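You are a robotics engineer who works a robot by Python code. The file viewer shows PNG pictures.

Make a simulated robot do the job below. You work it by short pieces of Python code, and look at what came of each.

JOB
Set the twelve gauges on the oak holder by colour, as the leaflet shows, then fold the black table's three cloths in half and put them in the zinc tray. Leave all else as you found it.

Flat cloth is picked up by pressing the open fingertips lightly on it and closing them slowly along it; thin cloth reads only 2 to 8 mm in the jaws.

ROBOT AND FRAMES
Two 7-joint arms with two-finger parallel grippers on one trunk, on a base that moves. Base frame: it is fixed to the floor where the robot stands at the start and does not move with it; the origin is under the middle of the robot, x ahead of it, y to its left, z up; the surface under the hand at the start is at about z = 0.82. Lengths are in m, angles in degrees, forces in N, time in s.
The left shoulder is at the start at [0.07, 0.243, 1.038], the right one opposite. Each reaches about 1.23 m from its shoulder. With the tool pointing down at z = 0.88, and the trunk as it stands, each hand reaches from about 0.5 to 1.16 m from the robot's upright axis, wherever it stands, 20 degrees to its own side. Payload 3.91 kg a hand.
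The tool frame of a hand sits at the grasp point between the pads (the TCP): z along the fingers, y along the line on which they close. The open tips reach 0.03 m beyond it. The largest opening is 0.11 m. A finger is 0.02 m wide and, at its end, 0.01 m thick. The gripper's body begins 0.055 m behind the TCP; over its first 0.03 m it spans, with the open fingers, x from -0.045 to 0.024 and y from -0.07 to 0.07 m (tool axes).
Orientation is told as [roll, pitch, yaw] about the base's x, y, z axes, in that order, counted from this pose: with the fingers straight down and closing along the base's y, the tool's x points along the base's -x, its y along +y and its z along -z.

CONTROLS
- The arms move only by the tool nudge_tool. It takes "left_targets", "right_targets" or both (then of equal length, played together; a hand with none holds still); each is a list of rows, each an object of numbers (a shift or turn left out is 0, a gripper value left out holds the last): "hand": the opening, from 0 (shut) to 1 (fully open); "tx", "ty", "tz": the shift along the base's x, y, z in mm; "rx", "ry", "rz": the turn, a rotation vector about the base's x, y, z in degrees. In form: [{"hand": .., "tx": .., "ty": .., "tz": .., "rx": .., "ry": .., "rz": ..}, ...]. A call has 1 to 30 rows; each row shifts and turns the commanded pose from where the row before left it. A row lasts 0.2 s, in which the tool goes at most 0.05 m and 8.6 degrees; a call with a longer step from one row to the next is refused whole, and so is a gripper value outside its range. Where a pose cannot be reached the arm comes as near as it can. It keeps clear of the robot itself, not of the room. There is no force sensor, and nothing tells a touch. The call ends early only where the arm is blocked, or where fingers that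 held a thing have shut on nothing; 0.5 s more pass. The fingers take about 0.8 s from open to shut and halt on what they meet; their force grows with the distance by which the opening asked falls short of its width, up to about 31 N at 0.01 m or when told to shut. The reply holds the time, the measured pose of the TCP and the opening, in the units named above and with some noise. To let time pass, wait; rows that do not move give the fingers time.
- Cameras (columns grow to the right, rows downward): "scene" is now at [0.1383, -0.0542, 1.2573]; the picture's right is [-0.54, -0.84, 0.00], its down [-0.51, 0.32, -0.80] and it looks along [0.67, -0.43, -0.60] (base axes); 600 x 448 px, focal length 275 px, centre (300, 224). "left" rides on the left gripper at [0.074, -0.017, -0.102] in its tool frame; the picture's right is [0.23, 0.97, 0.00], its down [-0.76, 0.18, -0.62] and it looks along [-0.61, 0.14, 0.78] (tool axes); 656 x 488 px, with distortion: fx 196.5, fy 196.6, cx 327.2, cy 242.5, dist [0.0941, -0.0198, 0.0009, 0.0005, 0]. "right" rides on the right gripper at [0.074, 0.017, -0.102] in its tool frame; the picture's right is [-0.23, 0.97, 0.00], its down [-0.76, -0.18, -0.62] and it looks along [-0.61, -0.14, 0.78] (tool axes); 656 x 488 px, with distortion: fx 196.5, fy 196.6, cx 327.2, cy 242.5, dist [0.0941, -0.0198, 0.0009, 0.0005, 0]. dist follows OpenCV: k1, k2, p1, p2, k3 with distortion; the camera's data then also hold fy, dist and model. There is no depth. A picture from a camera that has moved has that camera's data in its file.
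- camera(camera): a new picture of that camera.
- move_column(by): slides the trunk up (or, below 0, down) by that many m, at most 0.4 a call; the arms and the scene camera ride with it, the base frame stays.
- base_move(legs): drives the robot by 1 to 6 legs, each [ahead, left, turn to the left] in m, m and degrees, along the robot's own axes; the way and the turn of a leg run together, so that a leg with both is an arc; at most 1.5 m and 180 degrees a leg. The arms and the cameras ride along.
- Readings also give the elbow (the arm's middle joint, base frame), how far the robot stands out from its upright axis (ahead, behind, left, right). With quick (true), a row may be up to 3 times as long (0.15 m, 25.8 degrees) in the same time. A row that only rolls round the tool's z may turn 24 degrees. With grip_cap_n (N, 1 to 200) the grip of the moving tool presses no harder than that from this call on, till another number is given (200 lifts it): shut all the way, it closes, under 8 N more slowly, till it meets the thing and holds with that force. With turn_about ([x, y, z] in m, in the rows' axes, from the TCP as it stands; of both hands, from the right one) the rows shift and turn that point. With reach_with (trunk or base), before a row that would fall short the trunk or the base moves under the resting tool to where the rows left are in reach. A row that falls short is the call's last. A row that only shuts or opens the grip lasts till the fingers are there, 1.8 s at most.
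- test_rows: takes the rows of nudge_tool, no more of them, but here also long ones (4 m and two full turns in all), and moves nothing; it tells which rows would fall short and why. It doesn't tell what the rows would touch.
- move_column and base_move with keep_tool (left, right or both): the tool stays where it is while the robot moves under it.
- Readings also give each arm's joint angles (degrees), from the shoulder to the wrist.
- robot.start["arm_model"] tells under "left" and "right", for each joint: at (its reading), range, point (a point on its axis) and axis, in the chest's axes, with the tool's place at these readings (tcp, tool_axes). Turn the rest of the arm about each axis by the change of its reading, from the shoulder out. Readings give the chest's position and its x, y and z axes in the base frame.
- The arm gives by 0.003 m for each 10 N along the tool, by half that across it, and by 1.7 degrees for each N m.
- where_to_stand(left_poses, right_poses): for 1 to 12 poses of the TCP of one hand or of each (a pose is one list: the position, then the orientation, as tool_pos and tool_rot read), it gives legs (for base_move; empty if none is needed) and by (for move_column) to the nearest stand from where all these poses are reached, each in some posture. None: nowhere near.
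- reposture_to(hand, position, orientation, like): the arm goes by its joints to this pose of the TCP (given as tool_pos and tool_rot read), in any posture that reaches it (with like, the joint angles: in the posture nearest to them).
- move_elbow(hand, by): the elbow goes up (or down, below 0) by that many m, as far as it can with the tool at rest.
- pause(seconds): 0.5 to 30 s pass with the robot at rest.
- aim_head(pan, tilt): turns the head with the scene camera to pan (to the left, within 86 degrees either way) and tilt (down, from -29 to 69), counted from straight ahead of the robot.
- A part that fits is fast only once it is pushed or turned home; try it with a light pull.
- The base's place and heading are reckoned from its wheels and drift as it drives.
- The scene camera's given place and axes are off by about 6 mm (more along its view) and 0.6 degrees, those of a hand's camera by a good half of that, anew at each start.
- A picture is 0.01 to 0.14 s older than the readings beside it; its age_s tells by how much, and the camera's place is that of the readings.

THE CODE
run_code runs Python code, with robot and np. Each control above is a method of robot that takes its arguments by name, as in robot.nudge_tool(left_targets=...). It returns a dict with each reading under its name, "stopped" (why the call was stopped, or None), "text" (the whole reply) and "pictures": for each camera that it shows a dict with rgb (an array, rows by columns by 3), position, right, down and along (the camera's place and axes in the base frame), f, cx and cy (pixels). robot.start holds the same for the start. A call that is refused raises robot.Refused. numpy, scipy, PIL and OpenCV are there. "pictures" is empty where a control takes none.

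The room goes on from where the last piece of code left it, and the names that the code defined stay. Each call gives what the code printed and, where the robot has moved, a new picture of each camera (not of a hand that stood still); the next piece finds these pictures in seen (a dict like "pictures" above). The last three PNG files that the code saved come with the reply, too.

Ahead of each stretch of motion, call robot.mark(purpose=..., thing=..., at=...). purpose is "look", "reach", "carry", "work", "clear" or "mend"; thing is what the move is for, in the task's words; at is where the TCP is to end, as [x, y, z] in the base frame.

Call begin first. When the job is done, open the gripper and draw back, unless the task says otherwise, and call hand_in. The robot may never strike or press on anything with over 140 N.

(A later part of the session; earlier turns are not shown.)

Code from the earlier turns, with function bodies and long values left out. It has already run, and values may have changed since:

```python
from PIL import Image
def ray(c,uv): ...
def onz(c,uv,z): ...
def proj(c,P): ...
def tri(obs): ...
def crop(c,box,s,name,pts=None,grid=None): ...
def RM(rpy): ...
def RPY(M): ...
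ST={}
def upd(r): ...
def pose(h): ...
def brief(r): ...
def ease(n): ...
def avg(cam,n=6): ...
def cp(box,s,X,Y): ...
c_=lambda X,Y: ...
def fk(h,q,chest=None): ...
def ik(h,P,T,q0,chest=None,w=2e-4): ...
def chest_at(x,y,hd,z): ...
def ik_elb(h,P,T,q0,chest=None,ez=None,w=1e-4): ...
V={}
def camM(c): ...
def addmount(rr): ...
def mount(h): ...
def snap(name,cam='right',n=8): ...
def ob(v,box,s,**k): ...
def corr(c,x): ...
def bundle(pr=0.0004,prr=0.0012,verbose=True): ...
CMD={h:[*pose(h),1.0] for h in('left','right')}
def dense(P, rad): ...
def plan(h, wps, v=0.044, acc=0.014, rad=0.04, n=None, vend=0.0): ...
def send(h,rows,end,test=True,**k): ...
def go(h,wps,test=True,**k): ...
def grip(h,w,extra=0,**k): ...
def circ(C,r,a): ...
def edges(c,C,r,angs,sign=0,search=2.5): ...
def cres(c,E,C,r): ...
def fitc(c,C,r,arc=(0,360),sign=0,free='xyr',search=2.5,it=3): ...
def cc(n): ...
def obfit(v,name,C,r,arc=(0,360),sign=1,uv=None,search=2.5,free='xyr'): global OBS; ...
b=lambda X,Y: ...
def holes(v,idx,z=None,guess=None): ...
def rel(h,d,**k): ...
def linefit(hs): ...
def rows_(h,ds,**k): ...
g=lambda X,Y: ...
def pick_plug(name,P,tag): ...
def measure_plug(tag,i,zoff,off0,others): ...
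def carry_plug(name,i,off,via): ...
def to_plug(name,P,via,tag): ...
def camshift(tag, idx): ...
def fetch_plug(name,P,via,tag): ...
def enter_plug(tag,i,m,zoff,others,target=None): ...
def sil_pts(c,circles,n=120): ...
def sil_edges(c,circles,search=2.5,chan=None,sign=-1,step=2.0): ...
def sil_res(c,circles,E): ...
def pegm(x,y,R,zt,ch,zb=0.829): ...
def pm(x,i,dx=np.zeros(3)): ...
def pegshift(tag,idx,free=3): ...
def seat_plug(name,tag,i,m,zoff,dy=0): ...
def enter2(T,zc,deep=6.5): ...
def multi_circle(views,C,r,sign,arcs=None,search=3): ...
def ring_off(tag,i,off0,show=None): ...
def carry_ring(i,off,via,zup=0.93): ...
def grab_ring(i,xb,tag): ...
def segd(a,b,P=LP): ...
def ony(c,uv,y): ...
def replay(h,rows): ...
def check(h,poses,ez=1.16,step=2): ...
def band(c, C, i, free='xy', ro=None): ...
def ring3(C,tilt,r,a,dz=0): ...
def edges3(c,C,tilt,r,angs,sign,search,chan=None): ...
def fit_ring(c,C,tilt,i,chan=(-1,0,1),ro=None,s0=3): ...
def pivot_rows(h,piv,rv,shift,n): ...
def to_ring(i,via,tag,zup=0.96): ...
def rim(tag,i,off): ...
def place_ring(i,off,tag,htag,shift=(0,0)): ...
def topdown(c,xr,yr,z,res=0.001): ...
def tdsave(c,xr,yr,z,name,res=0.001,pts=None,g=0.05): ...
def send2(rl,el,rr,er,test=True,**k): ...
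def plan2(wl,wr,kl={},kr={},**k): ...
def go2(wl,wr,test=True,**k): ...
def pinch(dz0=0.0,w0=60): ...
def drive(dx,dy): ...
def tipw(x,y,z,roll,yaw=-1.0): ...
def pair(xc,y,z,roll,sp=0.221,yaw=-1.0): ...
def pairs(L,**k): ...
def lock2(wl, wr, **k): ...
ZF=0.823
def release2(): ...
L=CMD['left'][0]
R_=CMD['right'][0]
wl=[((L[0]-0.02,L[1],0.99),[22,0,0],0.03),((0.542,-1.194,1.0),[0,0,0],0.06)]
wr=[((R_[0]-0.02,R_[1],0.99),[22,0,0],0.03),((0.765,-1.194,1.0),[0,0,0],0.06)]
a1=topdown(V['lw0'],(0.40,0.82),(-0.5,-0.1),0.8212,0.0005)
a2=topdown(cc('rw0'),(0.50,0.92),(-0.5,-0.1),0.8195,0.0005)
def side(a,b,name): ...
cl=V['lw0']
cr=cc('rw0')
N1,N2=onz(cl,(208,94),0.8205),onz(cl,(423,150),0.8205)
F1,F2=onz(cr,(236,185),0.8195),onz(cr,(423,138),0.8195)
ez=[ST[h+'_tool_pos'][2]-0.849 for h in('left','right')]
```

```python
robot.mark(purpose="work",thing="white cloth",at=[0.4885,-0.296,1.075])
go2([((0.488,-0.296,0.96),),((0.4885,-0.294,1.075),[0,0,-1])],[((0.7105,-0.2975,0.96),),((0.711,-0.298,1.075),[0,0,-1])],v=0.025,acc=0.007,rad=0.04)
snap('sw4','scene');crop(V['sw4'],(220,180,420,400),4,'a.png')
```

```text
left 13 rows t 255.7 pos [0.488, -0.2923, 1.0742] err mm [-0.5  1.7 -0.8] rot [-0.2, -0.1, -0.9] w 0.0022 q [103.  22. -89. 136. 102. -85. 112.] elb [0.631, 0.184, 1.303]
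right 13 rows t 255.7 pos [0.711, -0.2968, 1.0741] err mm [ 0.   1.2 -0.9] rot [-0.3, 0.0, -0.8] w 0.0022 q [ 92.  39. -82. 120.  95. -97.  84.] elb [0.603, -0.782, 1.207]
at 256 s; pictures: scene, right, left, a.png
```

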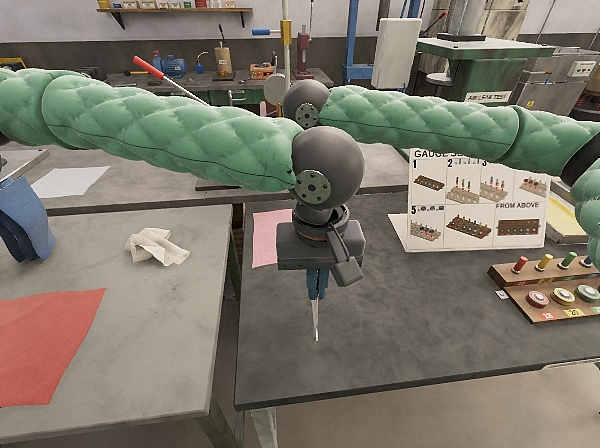

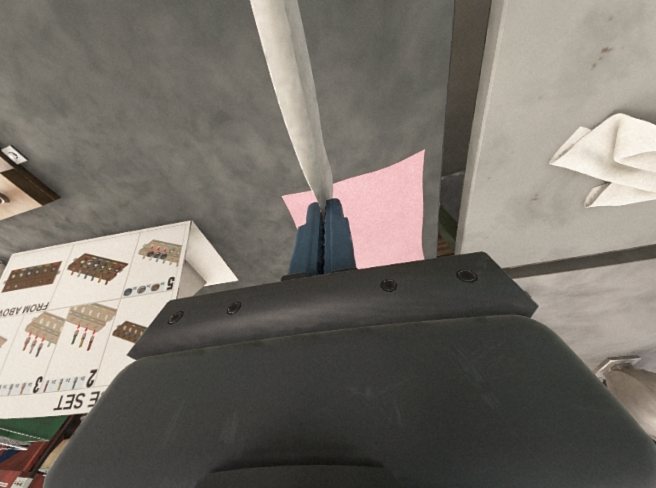

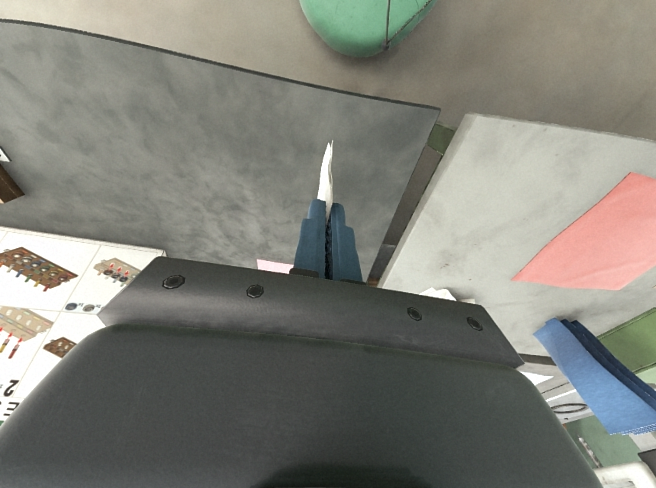

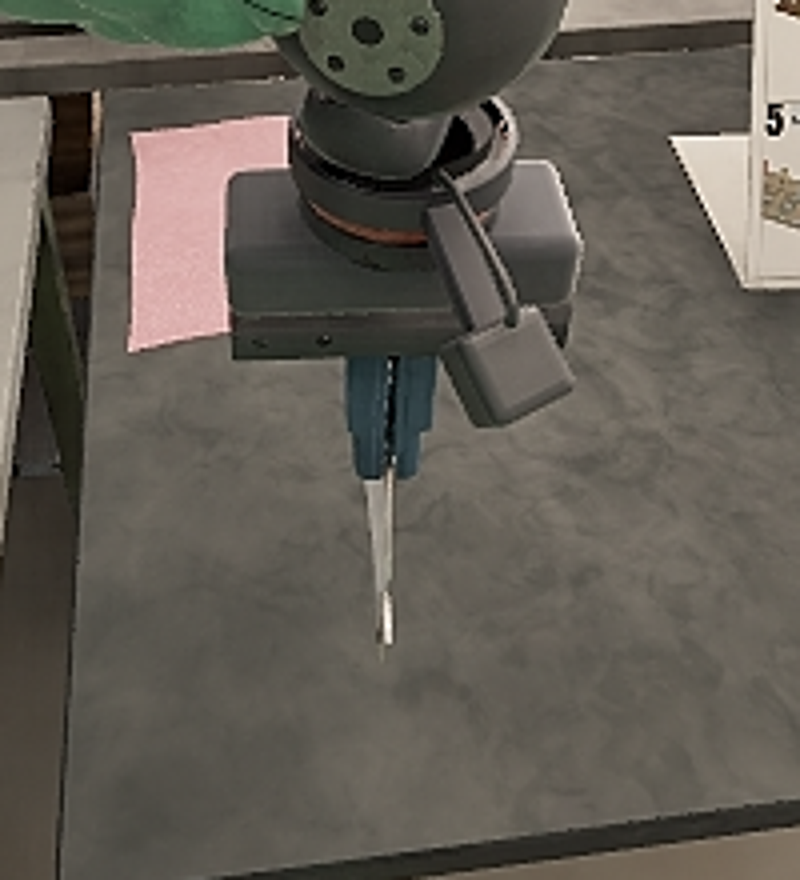

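```python
robot.mark(purpose="carry",thing="white cloth",at=[0.846,-1.245,0.865])
drive(0.05,-0.91)
snap('sw5','scene');snap('lw5','left');snap('rw5','right')
tdsave(cc('rw5'),(0.70,1.2),(-1.42,-0.95),0.857,'a.png',0.0006)
tdsave(cc('rw5'),(0.70,1.2),(-1.42,-0.95),0.825,'b.png',0.0006)
```

```text
t 261.3 stopped None
  left [0.5265, -1.2327, 1.0741] [-0.1, -0.1, -2.7] w 0.0022 q [103.1, 22.1, -89.2, 136.6, 101.8, -85.1, 111.4] elb [0.683, -0.76, 1.303]
  right [0.749, -1.244, 1.0741] [-0.3, 0.0, -2.5] w 0.0022 q [92.1, 38.8, -82.4, 119.8, 95.3, -97.3, 83.9] elb [0.627, -1.724, 1.207]
  base [0.1112, -1.1693, 0.1] chest [0.1237, -1.1744, 1.185]
at 262 s; pictures: scene, right, left, a.png, b.png
```

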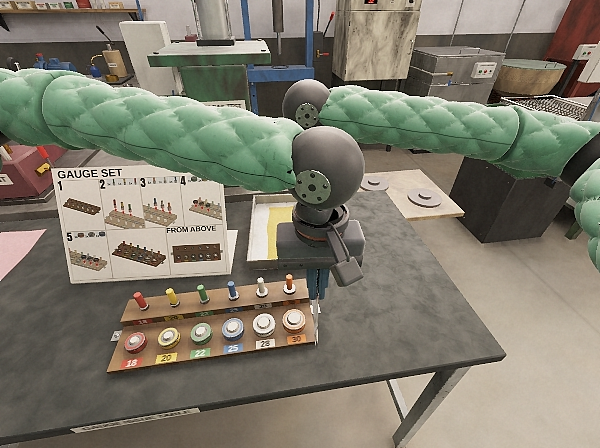

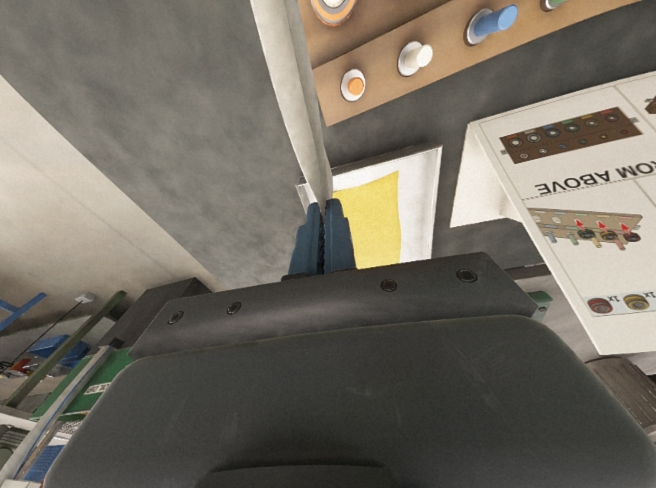

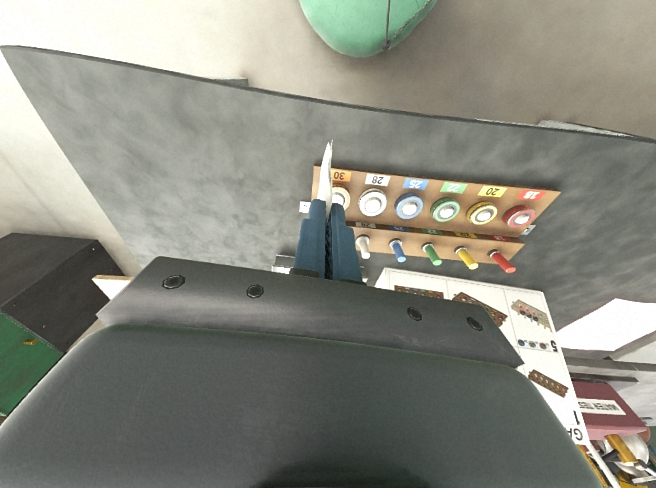

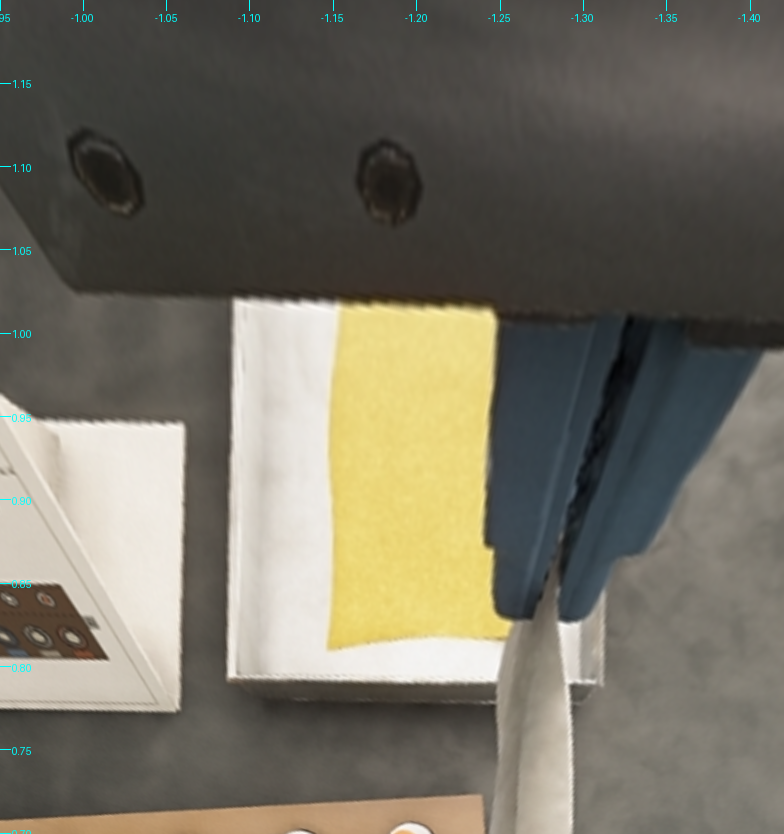

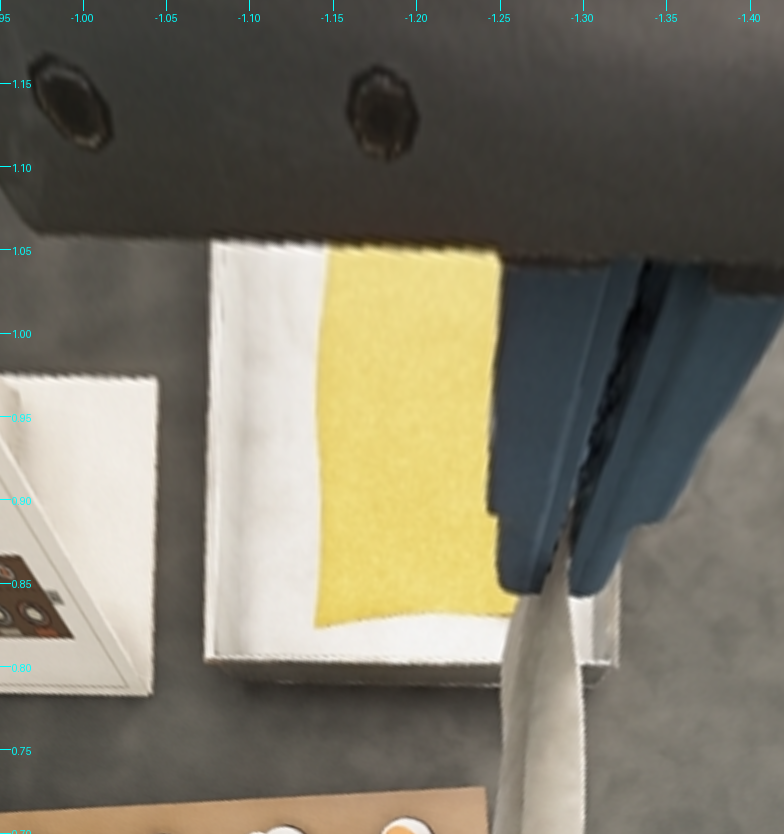

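```python
SP=np.linalg.norm(CMD['left'][0]-CMD['right'][0]);print(SP)
dy=-0.017;xc=0.959;z2=ZF+0.004
wl,wr=pairs([(0.93,-1.17,1.035,4),(xc,-1.115+dy,z2+0.125,10)],sp=SP)
robot.mark(purpose="carry",thing="white cloth",at=[0.848,-1.261,0.865])
send2(*lock2(wl,wr,v=0.035,acc=0.006,rad=0.06))
snap('sw6','scene');crop(V['sw6'],(190,120,390,320),5,'b.png')
```

```text
0.22278675903203946
spacing [0.2224 0.2228] 17
left 17 rows t 266.8 pos [0.8474, -1.1357, 0.982] err mm [-0.1 -0.4  0.5] rot [9.8, 0.1, -0.9] w 0.0022 q [  97.   29. -100.  105.   91.  -92.   74.] elb [0.67, -0.7, 1.243]
right 17 rows t 266.8 pos [1.0704, -1.1398, 0.9815] err mm [ 0.1 -0.6 -0. ] rot [9.9, -0.2, -0.9] w 0.0022 q [ 86.  17. -83.  68.  89. -86.  51.] elb [0.71, -1.534, 1.151]
at 267 s; pictures: scene, right, left, b.png
```

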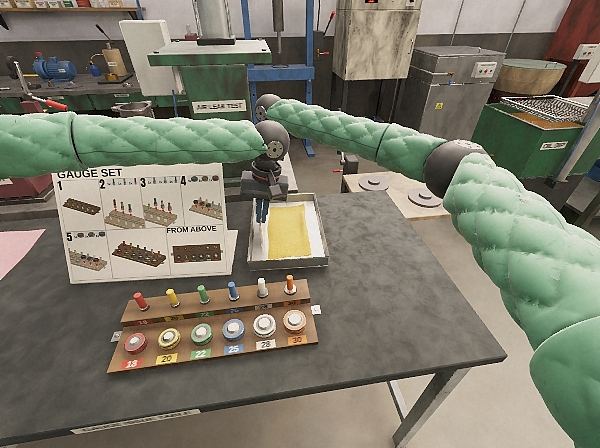

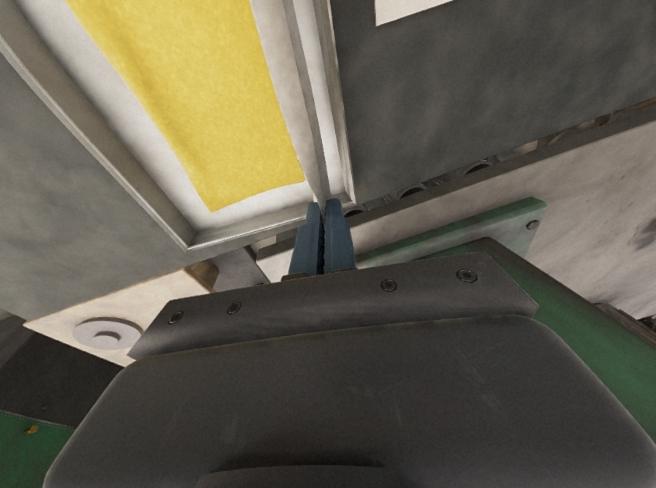

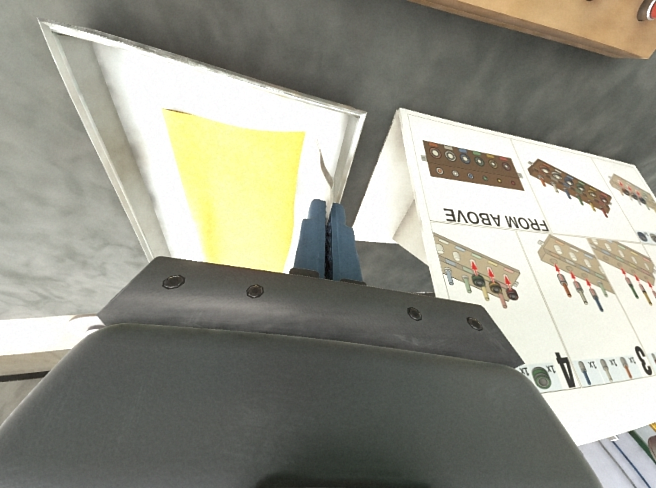

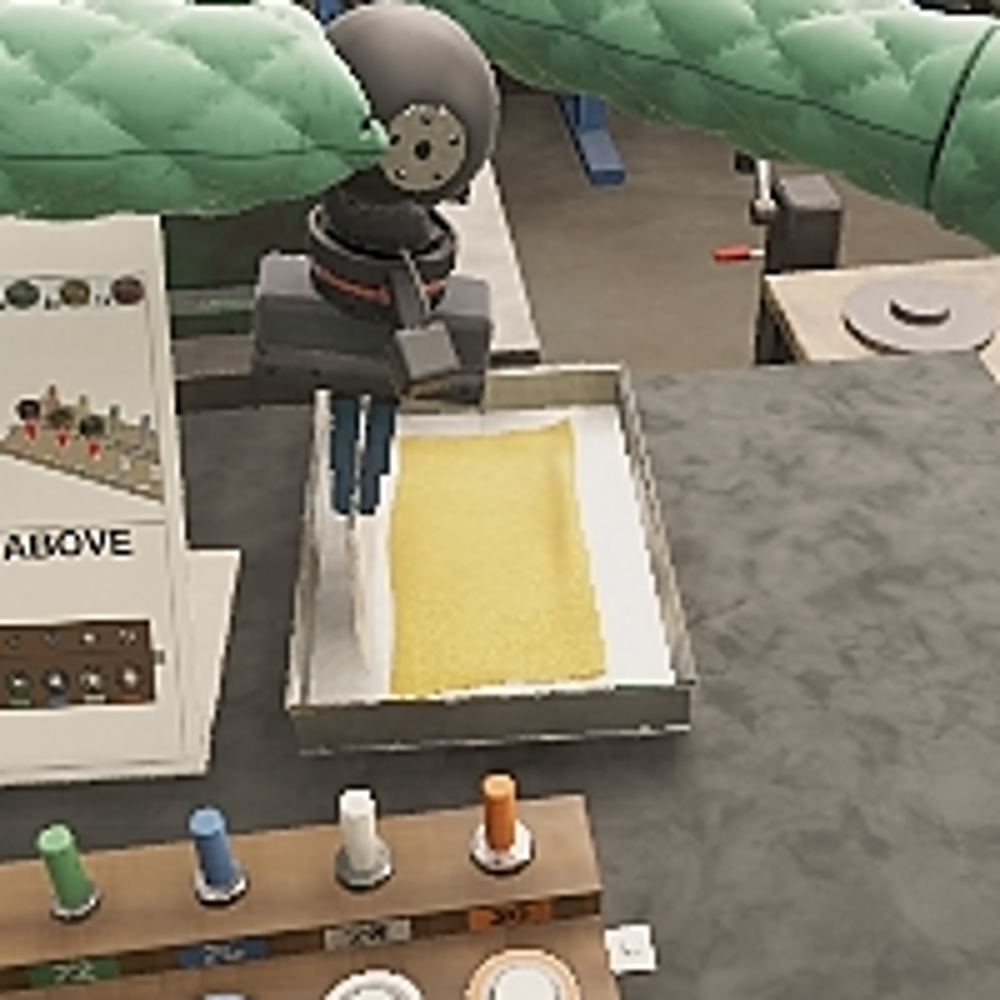

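```python
wl,wr=pairs([(xc,-1.137+dy,z2+0.101,14),(xc,-1.187+dy,z2+0.052,22),(xc,-1.232+dy,z2+0.013,30)],sp=SP)
a=lock2(wl,wr,v=0.02,acc=0.006,rad=0.03)
robot.mark(purpose="carry",thing="white cloth",at=[float(t) for t in a[1][0]])
send2(*a)
snap('sw7','scene');snap('lw7','left');snap('rw7','right');crop(V['sw7'],(220,150,380,290),7,'a.png')
```

```text
spacing [0.2228 0.2228] 12
left 12 rows t 271.0 pos [0.8475, -1.2624, 0.8656] err mm [ 0.1 -0.3 -0.4] rot [29.9, -0.1, -1.1] w 0.0022 q [  93.    8. -109.   90.   87. -101.   80.] elb [0.723, -0.893, 1.198]
right 12 rows t 271.0 pos [1.0707, -1.266, 0.8655] err mm [ 0.6 -0.1 -0.5] rot [30.1, -0.1, -0.9] w 0.0022 q [ 72.  30. -75.  72.  97. -71.  37.] elb [0.65, -1.651, 1.047]
at 271 s; pictures: scene, right, left, a.png
```

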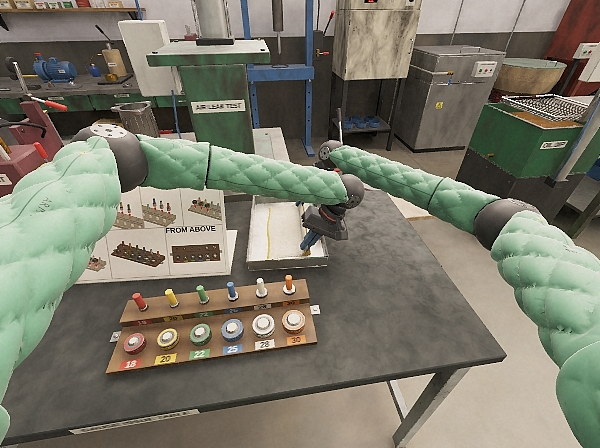

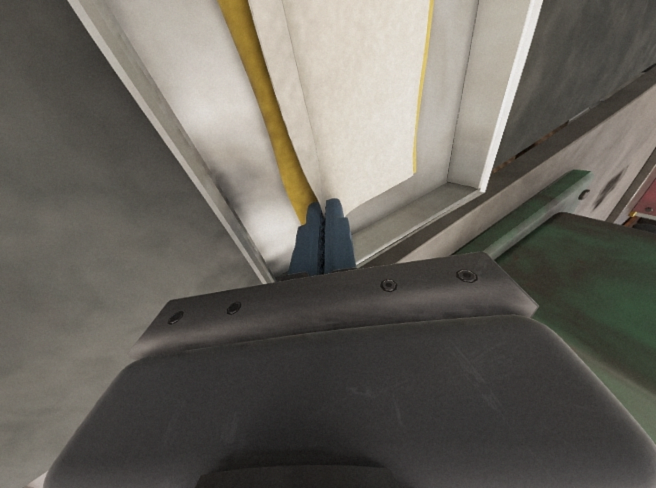

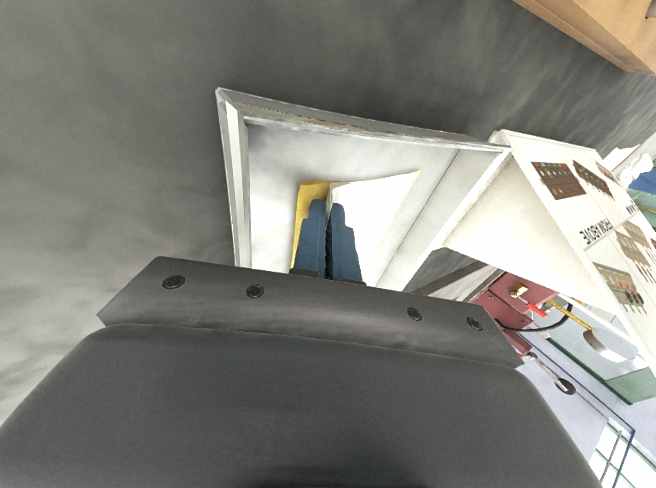

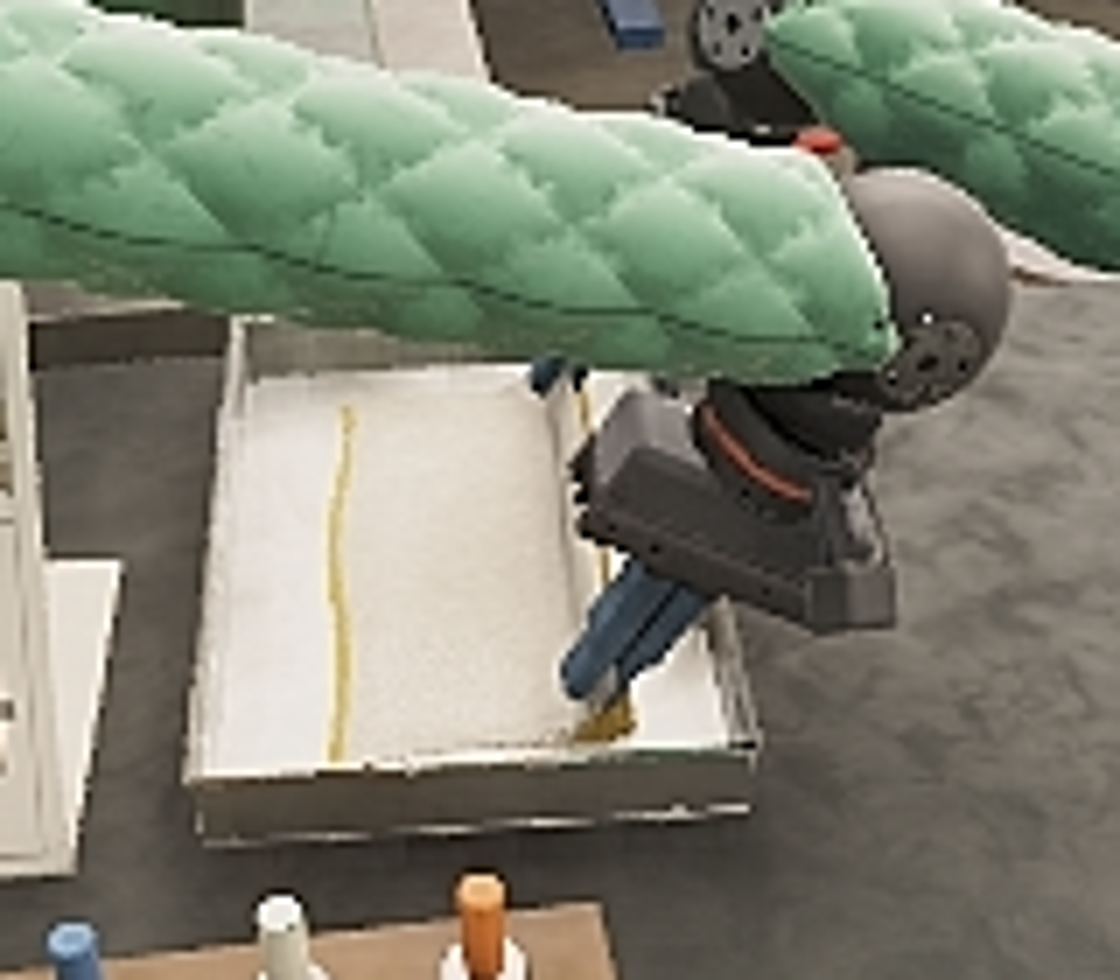

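```python
rows,d=release2()
robot.mark(purpose="clear",thing="white cloth",at=[float(t) for t in CMD['left'][0]+d])
send2([dict(r_) for r_ in rows],[CMD['left'][0]+d,CMD['left'][1],16/110],[dict(r_) for r_ in rows],[CMD['right'][0]+d,CMD['right'][1],16/110])
snap('sw8','scene');snap('lw8','left');snap('rw8','right')
side(topdown(cc('rw8'),(0.76,1.15),(-1.34,-1.06),0.829,0.0005),topdown(V['lw8'],(0.76,1.15),(-1.34,-1.06),0.829,0.0005),'a.png')
crop(V['s3'],(130,0,350,200),4,'b.png',grid=20);crop(V['sy'],(0,0,480,210),3,'c.png',grid=20)
```

```text
left 8 rows t 273.7 pos [0.8478, -1.2894, 0.9223] err mm [ 0.4 -0.3 -0.2] rot [30.0, 0.0, -1.2] w 0.0161 q [  98.    5. -110.   88.   93. -101.   80.] elb [0.72, -0.919, 1.25]
right 8 rows t 273.7 pos [1.0704, -1.2933, 0.9225] err mm [ 0.3 -0.4  0. ] rot [30.1, -0.1, -0.9] w 0.0161 q [ 75.  32. -73.  74.  98. -75.  38.] elb [0.646, -1.672, 1.071]
at 274 s; pictures: scene, right, left, a.png, b.png, c.png
```

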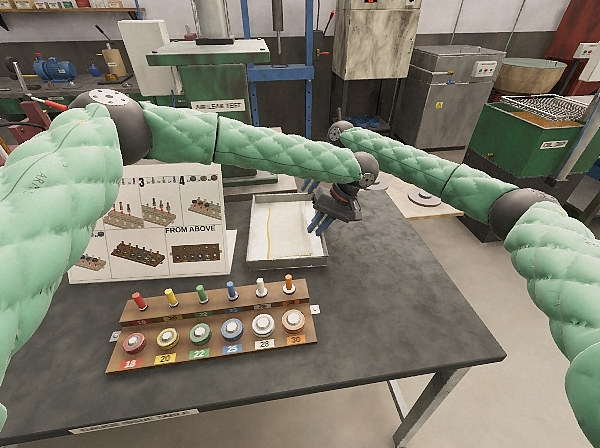

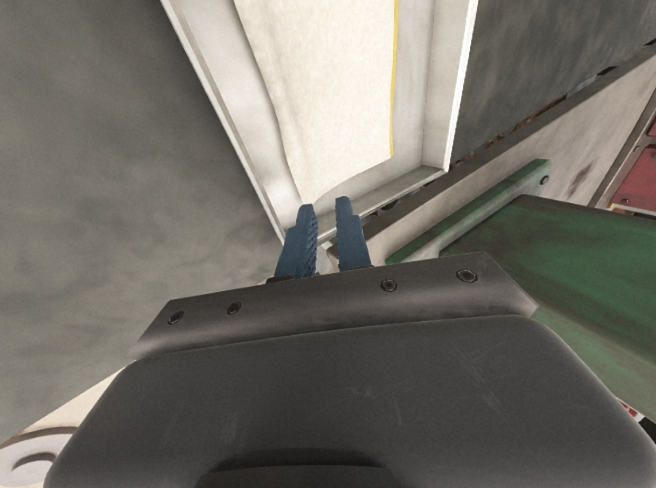

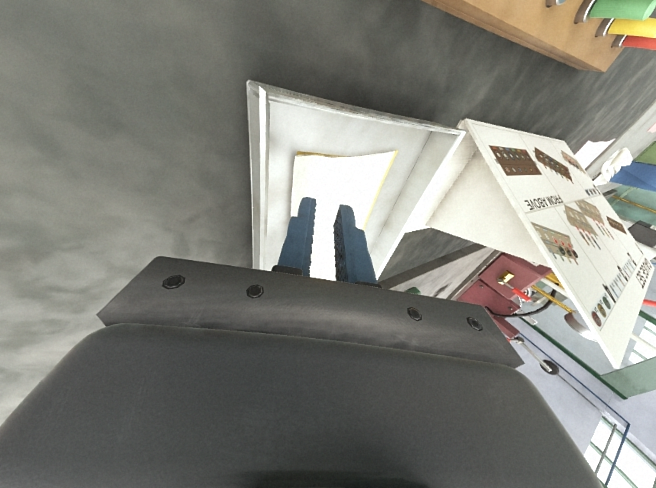

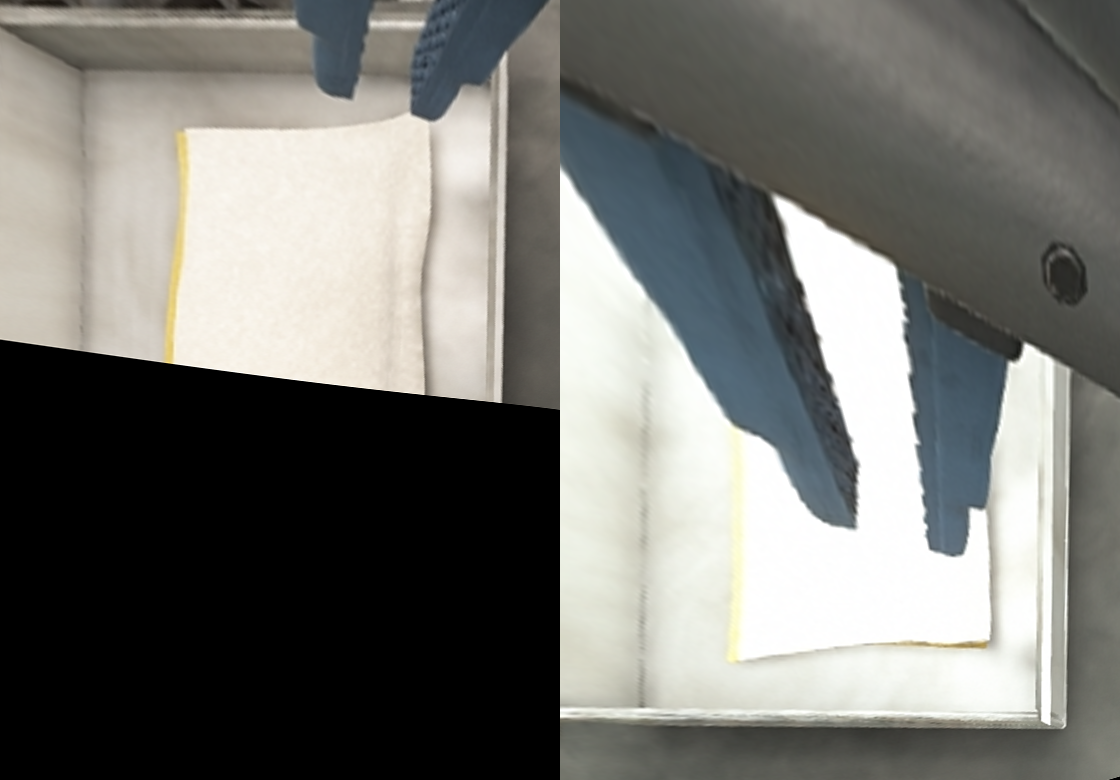

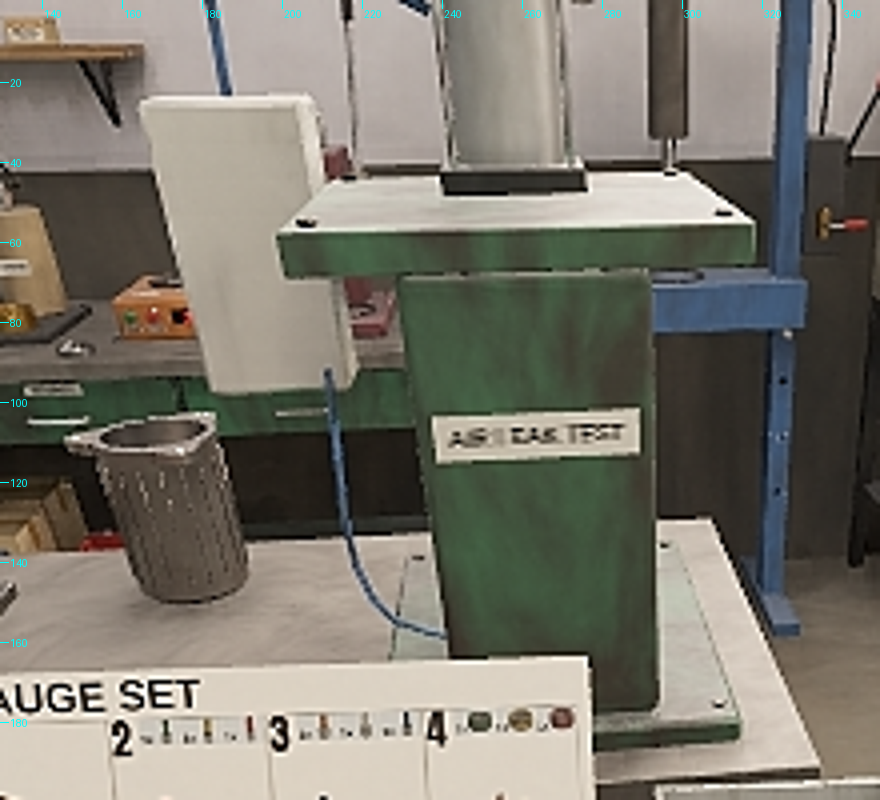

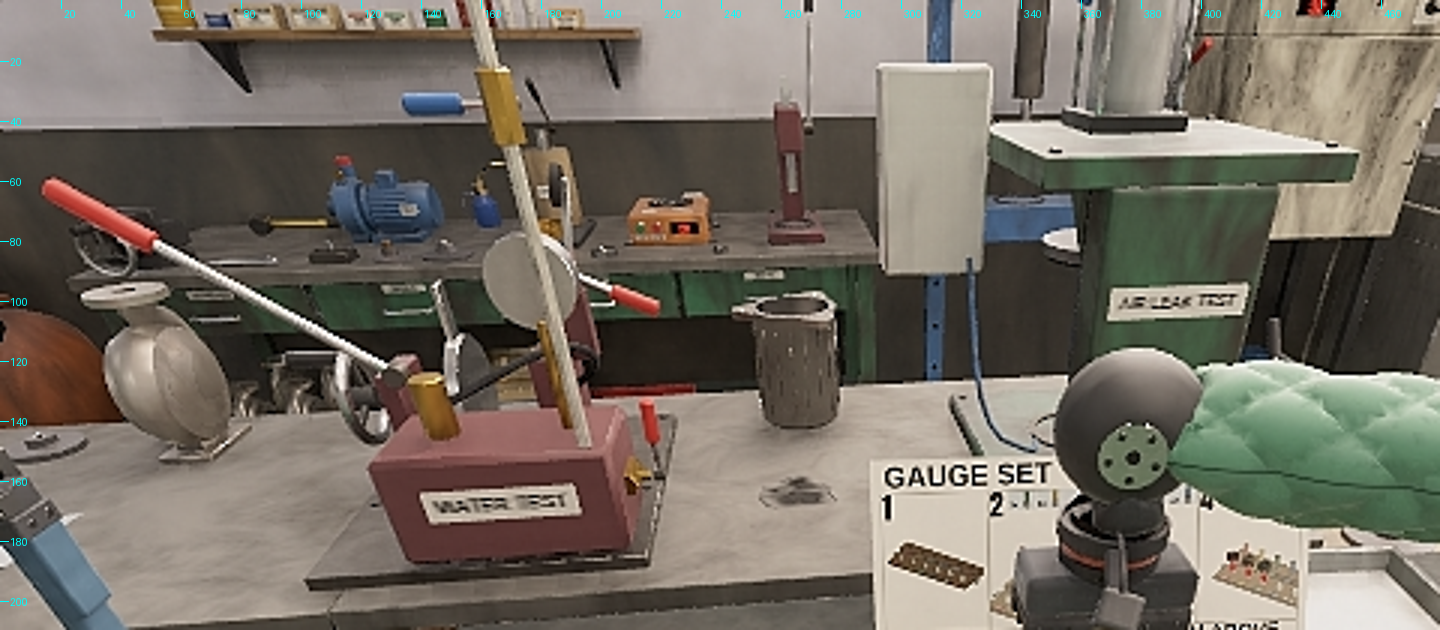

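```python
f1=lambda X,Y:cp((130,0),4,X,Y);f2=lambda X,Y:cp((0,0),3,X,Y)
print('press table L',tri([(V['s3'],f1(277,235)),(V['sy'],f2(1043,163))]))
print('press table R',tri([(V['s3'],f1(755,221)),(V['sy'],f2(1358,152))]))
print('red lever',tri([(V['sy'],f2(47,186)),(V['sw0'],(136,60))]))
print('rod base',tri([(V['sy'],f2(585,444)),(V['sw0'],(288,151))]))
print('rod clamp',tri([(V['sy'],f2(500,105)),(V['sw0'],(286,35))]))
print('box corner',tri([(V['sy'],f2(880,66)),(V['s3'],f1(141,101))]))
```

```text
press table L (array([ 1.2375, -0.8032,  1.2862]), [array([0.1, 0.6]), array([ 0. , -0.6])])
press table R (array([ 1.2667, -1.1643,  1.2894]), [array([-0. ,  0.2]), array([ 0. , -0.2])])
red lever (array([1.2308, 0.1988, 1.274 ]), [array([-0. , -0.1]), array([0. , 0.1])])
rod base (array([ 1.2179, -0.2609,  0.9847]), [array([0.2, 3.2]), array([ 0.1, -3.1])])
rod clamp (array([ 1.2123, -0.2643,  1.3382]), [array([0.1, 0.6]), array([-0. , -0.6])])
box corner (array([ 1.5026, -0.6454,  1.3582]), [array([-0., -0.]), array([0., 0.])])
at 274 s; pictures: none, as the robot has not moved
```

```python
robot.mark(purpose="reach",thing="pink cloth",at=[0.799,-0.29,0.85])
L=CMD['left'][0];R_=CMD['right'][0]
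wl=[((L[0]-0.01,L[1],1.02),[20,0,0],0.03),((0.799,-1.215,1.18),[0,0,3],0.06)]
wr=[((R_[0]-0.01,R_[1],1.02),[20,0,0],0.03),((1.021,-1.203,1.18),[0,0,3],0.06)]
send2(*lock2(wl,wr,rad=0.06))
snap('sw9','scene');crop(V['sw9'],(220,170,360,280),7,'a.png')
drive(0.0,0.925)
snap('sp0','scene');snap('lp0','left');snap('rp0','right')
side(topdown(V['lp0'],(0.70,1.12),(-0.5,-0.08),0.8205,0.0005),topdown(cc('rp0'),(0.70,1.12),(-0.5,-0.08),0.8195,0.0005),'b.png')
```

```text
spacing [0.2222 0.2228] 10
left 10 rows t 276.8 pos [0.7985, -1.2154, 1.1801] err mm [-0.5 -0.4  0.1] rot [0.0, 0.0, 3.2] w 0.059 q [107.  25. -89. 105. 107. -94.  83.] elb [0.664, -0.731, 1.336]
right 10 rows t 276.8 pos [1.0212, -1.2033, 1.1802] err mm [ 0.2 -0.3  0.2] rot [0.0, 0.1, 2.8] w 0.059 q [  98.   21.  -81.   75.   94. -103.   52.] elb [0.694, -1.577, 1.263]
t 281.9 stopped None
  left [0.8028, -0.31, 1.1803] [-0.1, 0.0, 2.9] w 0.059 q [107.3, 25.3, -89.4, 104.9, 106.6, -93.5, 83.4] elb [0.67, 0.173, 1.336]
  right [1.0248, -0.2991, 1.1803] [-0.2, 0.1, 2.5] w 0.059 q [98.0, 21.4, -81.0, 74.8, 93.7, -103.1, 51.6] elb [0.696, -0.673, 1.263]
  base [0.1174, -0.2636, -0.2] chest [0.1299, -0.2624, 1.185]
at 282 s; pictures: scene, right, left, a.png, b.png
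```

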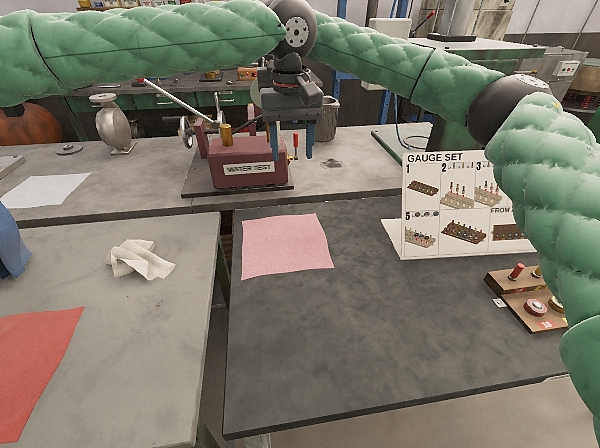

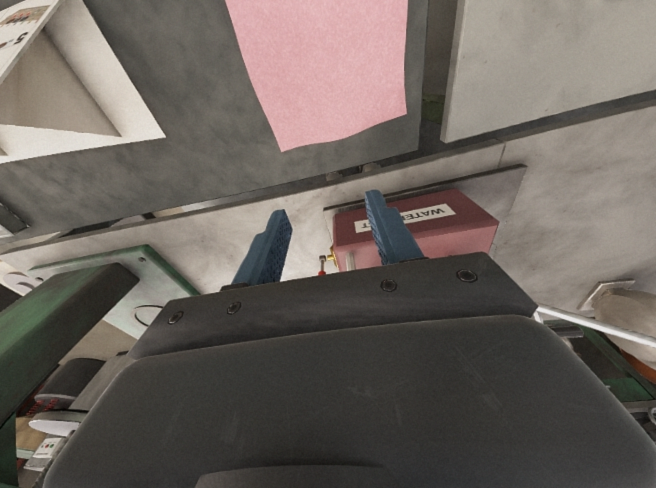

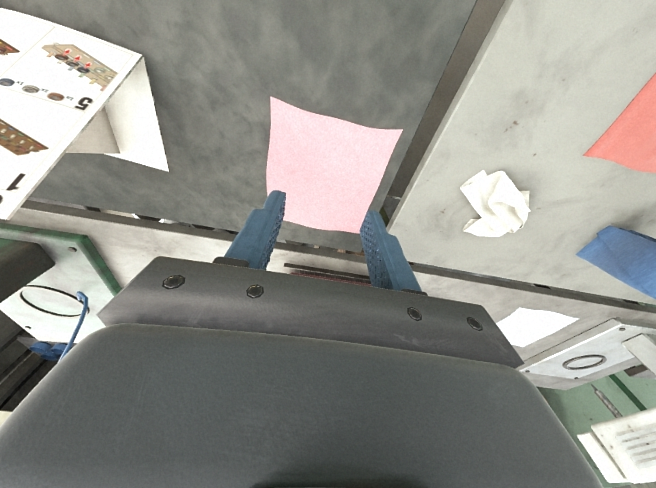

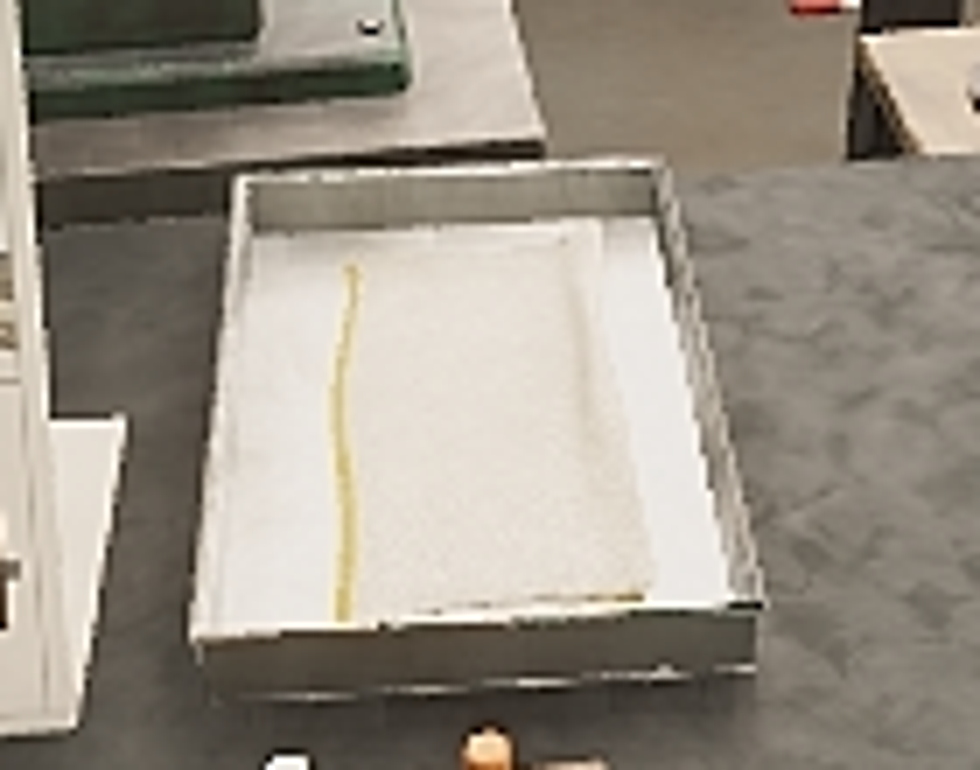

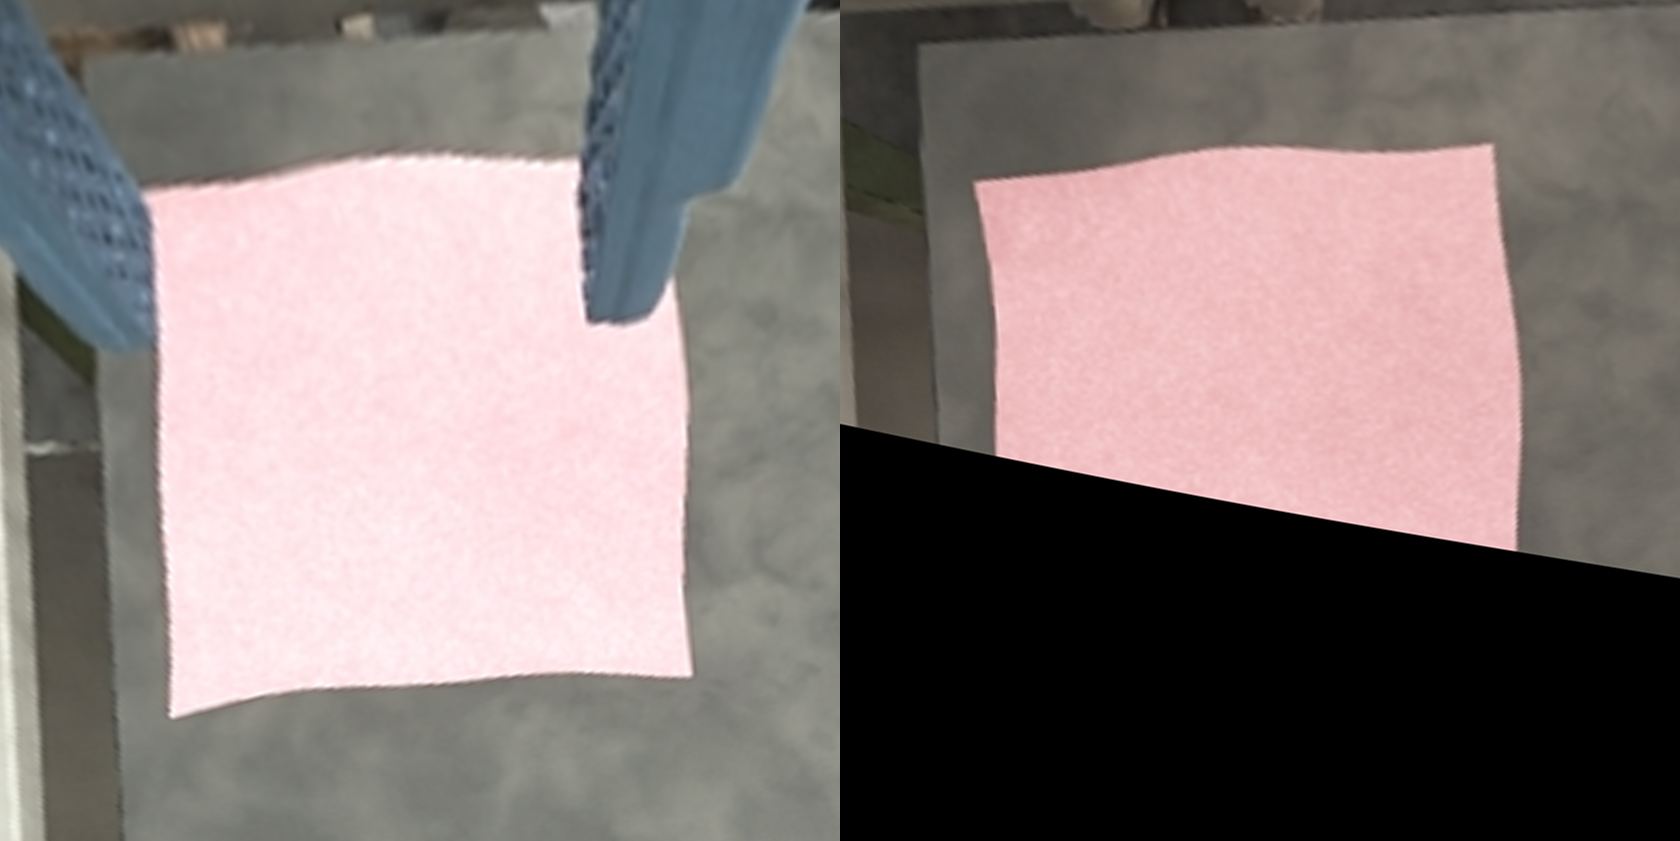

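```python
robot.mark(purpose="reach",thing="pink cloth",at=[0.802,-0.2922,0.849])
go2([((0.802,-0.2922,0.95),[0,0,3.5],0.06),((0.802,-0.2922,0.849),)],[((1.0245,-0.279,0.95),[0,0,3.5],0.06),((1.0245,-0.279,0.849),)],v=0.04,acc=0.006,rad=0.05)
snap('lp2','left');snap('rp2','right')
side(topdown(V['lp2'],(0.74,0.90),(-0.45,-0.13),0.8205,0.0005),topdown(cc('rp2'),(0.94,1.10),(-0.45,-0.13),0.8195,0.0005),'a.png')
ez=[ST[h+'_tool_pos'][2]-0.849 for h in('left','right')];print(ez)
assert all(0.001<e<0.005 for e in ez) and all(np.abs(np.array(ST[h+'_tool_pos'][:2])-CMD[h][0][:2]).max()<0.004 for h in('left','right'))
robot.mark(purpose="work",thing="pink cloth",at=[0.802,-0.2922,0.849])
r=pinch()
```

```text
left 15 rows t 285.2 pos [0.8011, -0.2941, 0.8518] err mm [-0.9 -1.9  2.8] rot [-0.2, 0.0, 3.4] w 0.059 q [  89.   26. -103.  108.   84.  -77.   86.] elb [0.689, 0.183, 1.165]
right 15 rows t 285.2 pos [1.0237, -0.281, 0.8517] err mm [-0.8 -2.   2.7] rot [0.0, 0.1, 3.4] w 0.059 q [ 80.  21. -89.  75.  81. -85.  51.] elb [0.696, -0.666, 1.098]
[0.0028000000000000247, 0.0027000000000000357]
left 10 rows t 290.0 pos [0.8022, -0.2947, 0.8518] err mm [ 0.2 -2.5  2.8] rot [-0.2, 0.1, 3.4] w 0.0022 q [  88.   26. -103.  107.   84.  -77.   86.] elb [0.689, 0.182, 1.164]
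right 10 rows t 290.0 pos [1.0243, -0.2813, 0.8517] err mm [-0.2 -2.3  2.7] rot [0.1, -0.1, 3.6] w 0.0089 q [ 80.  21. -89.  75.  81. -85.  51.] elb [0.696, -0.666, 1.096]
at 290 s; pictures: scene, right, left, a.png
```

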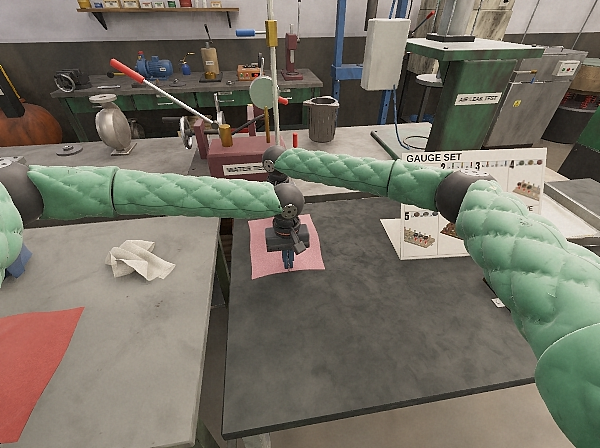

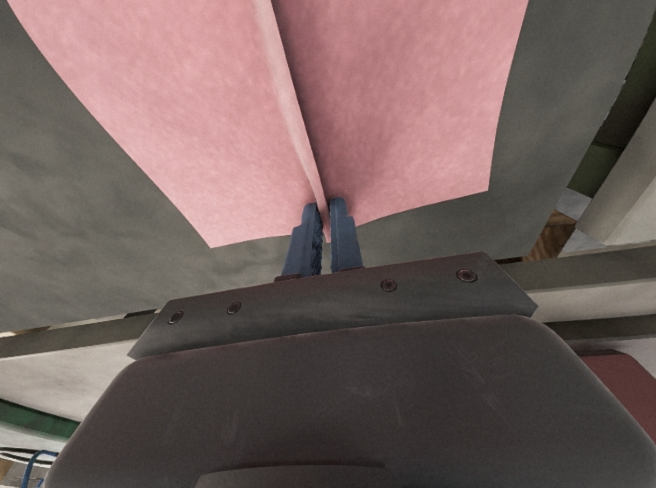

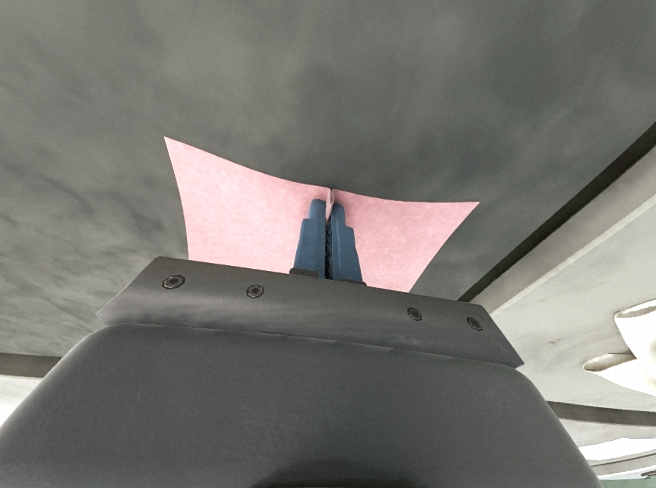

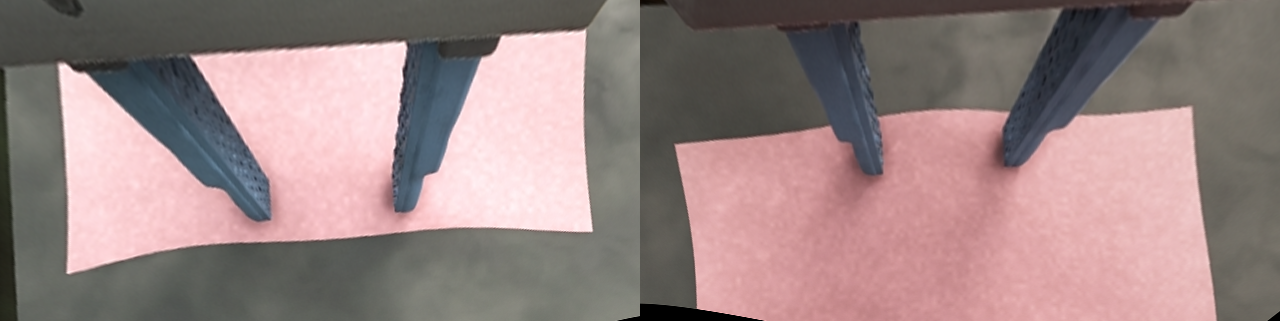

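```python
r=upd(robot.pause(seconds=0.5));brief(r)
snap('rp3','right');crop(V['rp3'],(250,150,400,270),6,'a.png')
```

```text
t 290.5 stopped None
  left [0.8022, -0.2947, 0.8518] [-0.2, 0.1, 3.4] w 0.0022 q [88.4, 26.3, -103.2, 107.4, 83.9, -76.9, 85.7] elb [0.689, 0.182, 1.164]
  right [1.0243, -0.2813, 0.8517] [0.1, -0.1, 3.6] w 0.0089 q [79.9, 20.7, -88.6, 75.4, 81.0, -85.1, 51.1] elb [0.696, -0.666, 1.096]
  base [0.1174, -0.2639, -0.3] chest [0.1287, -0.2648, 1.1855]
at 291 s; pictures: scene, a.png
```

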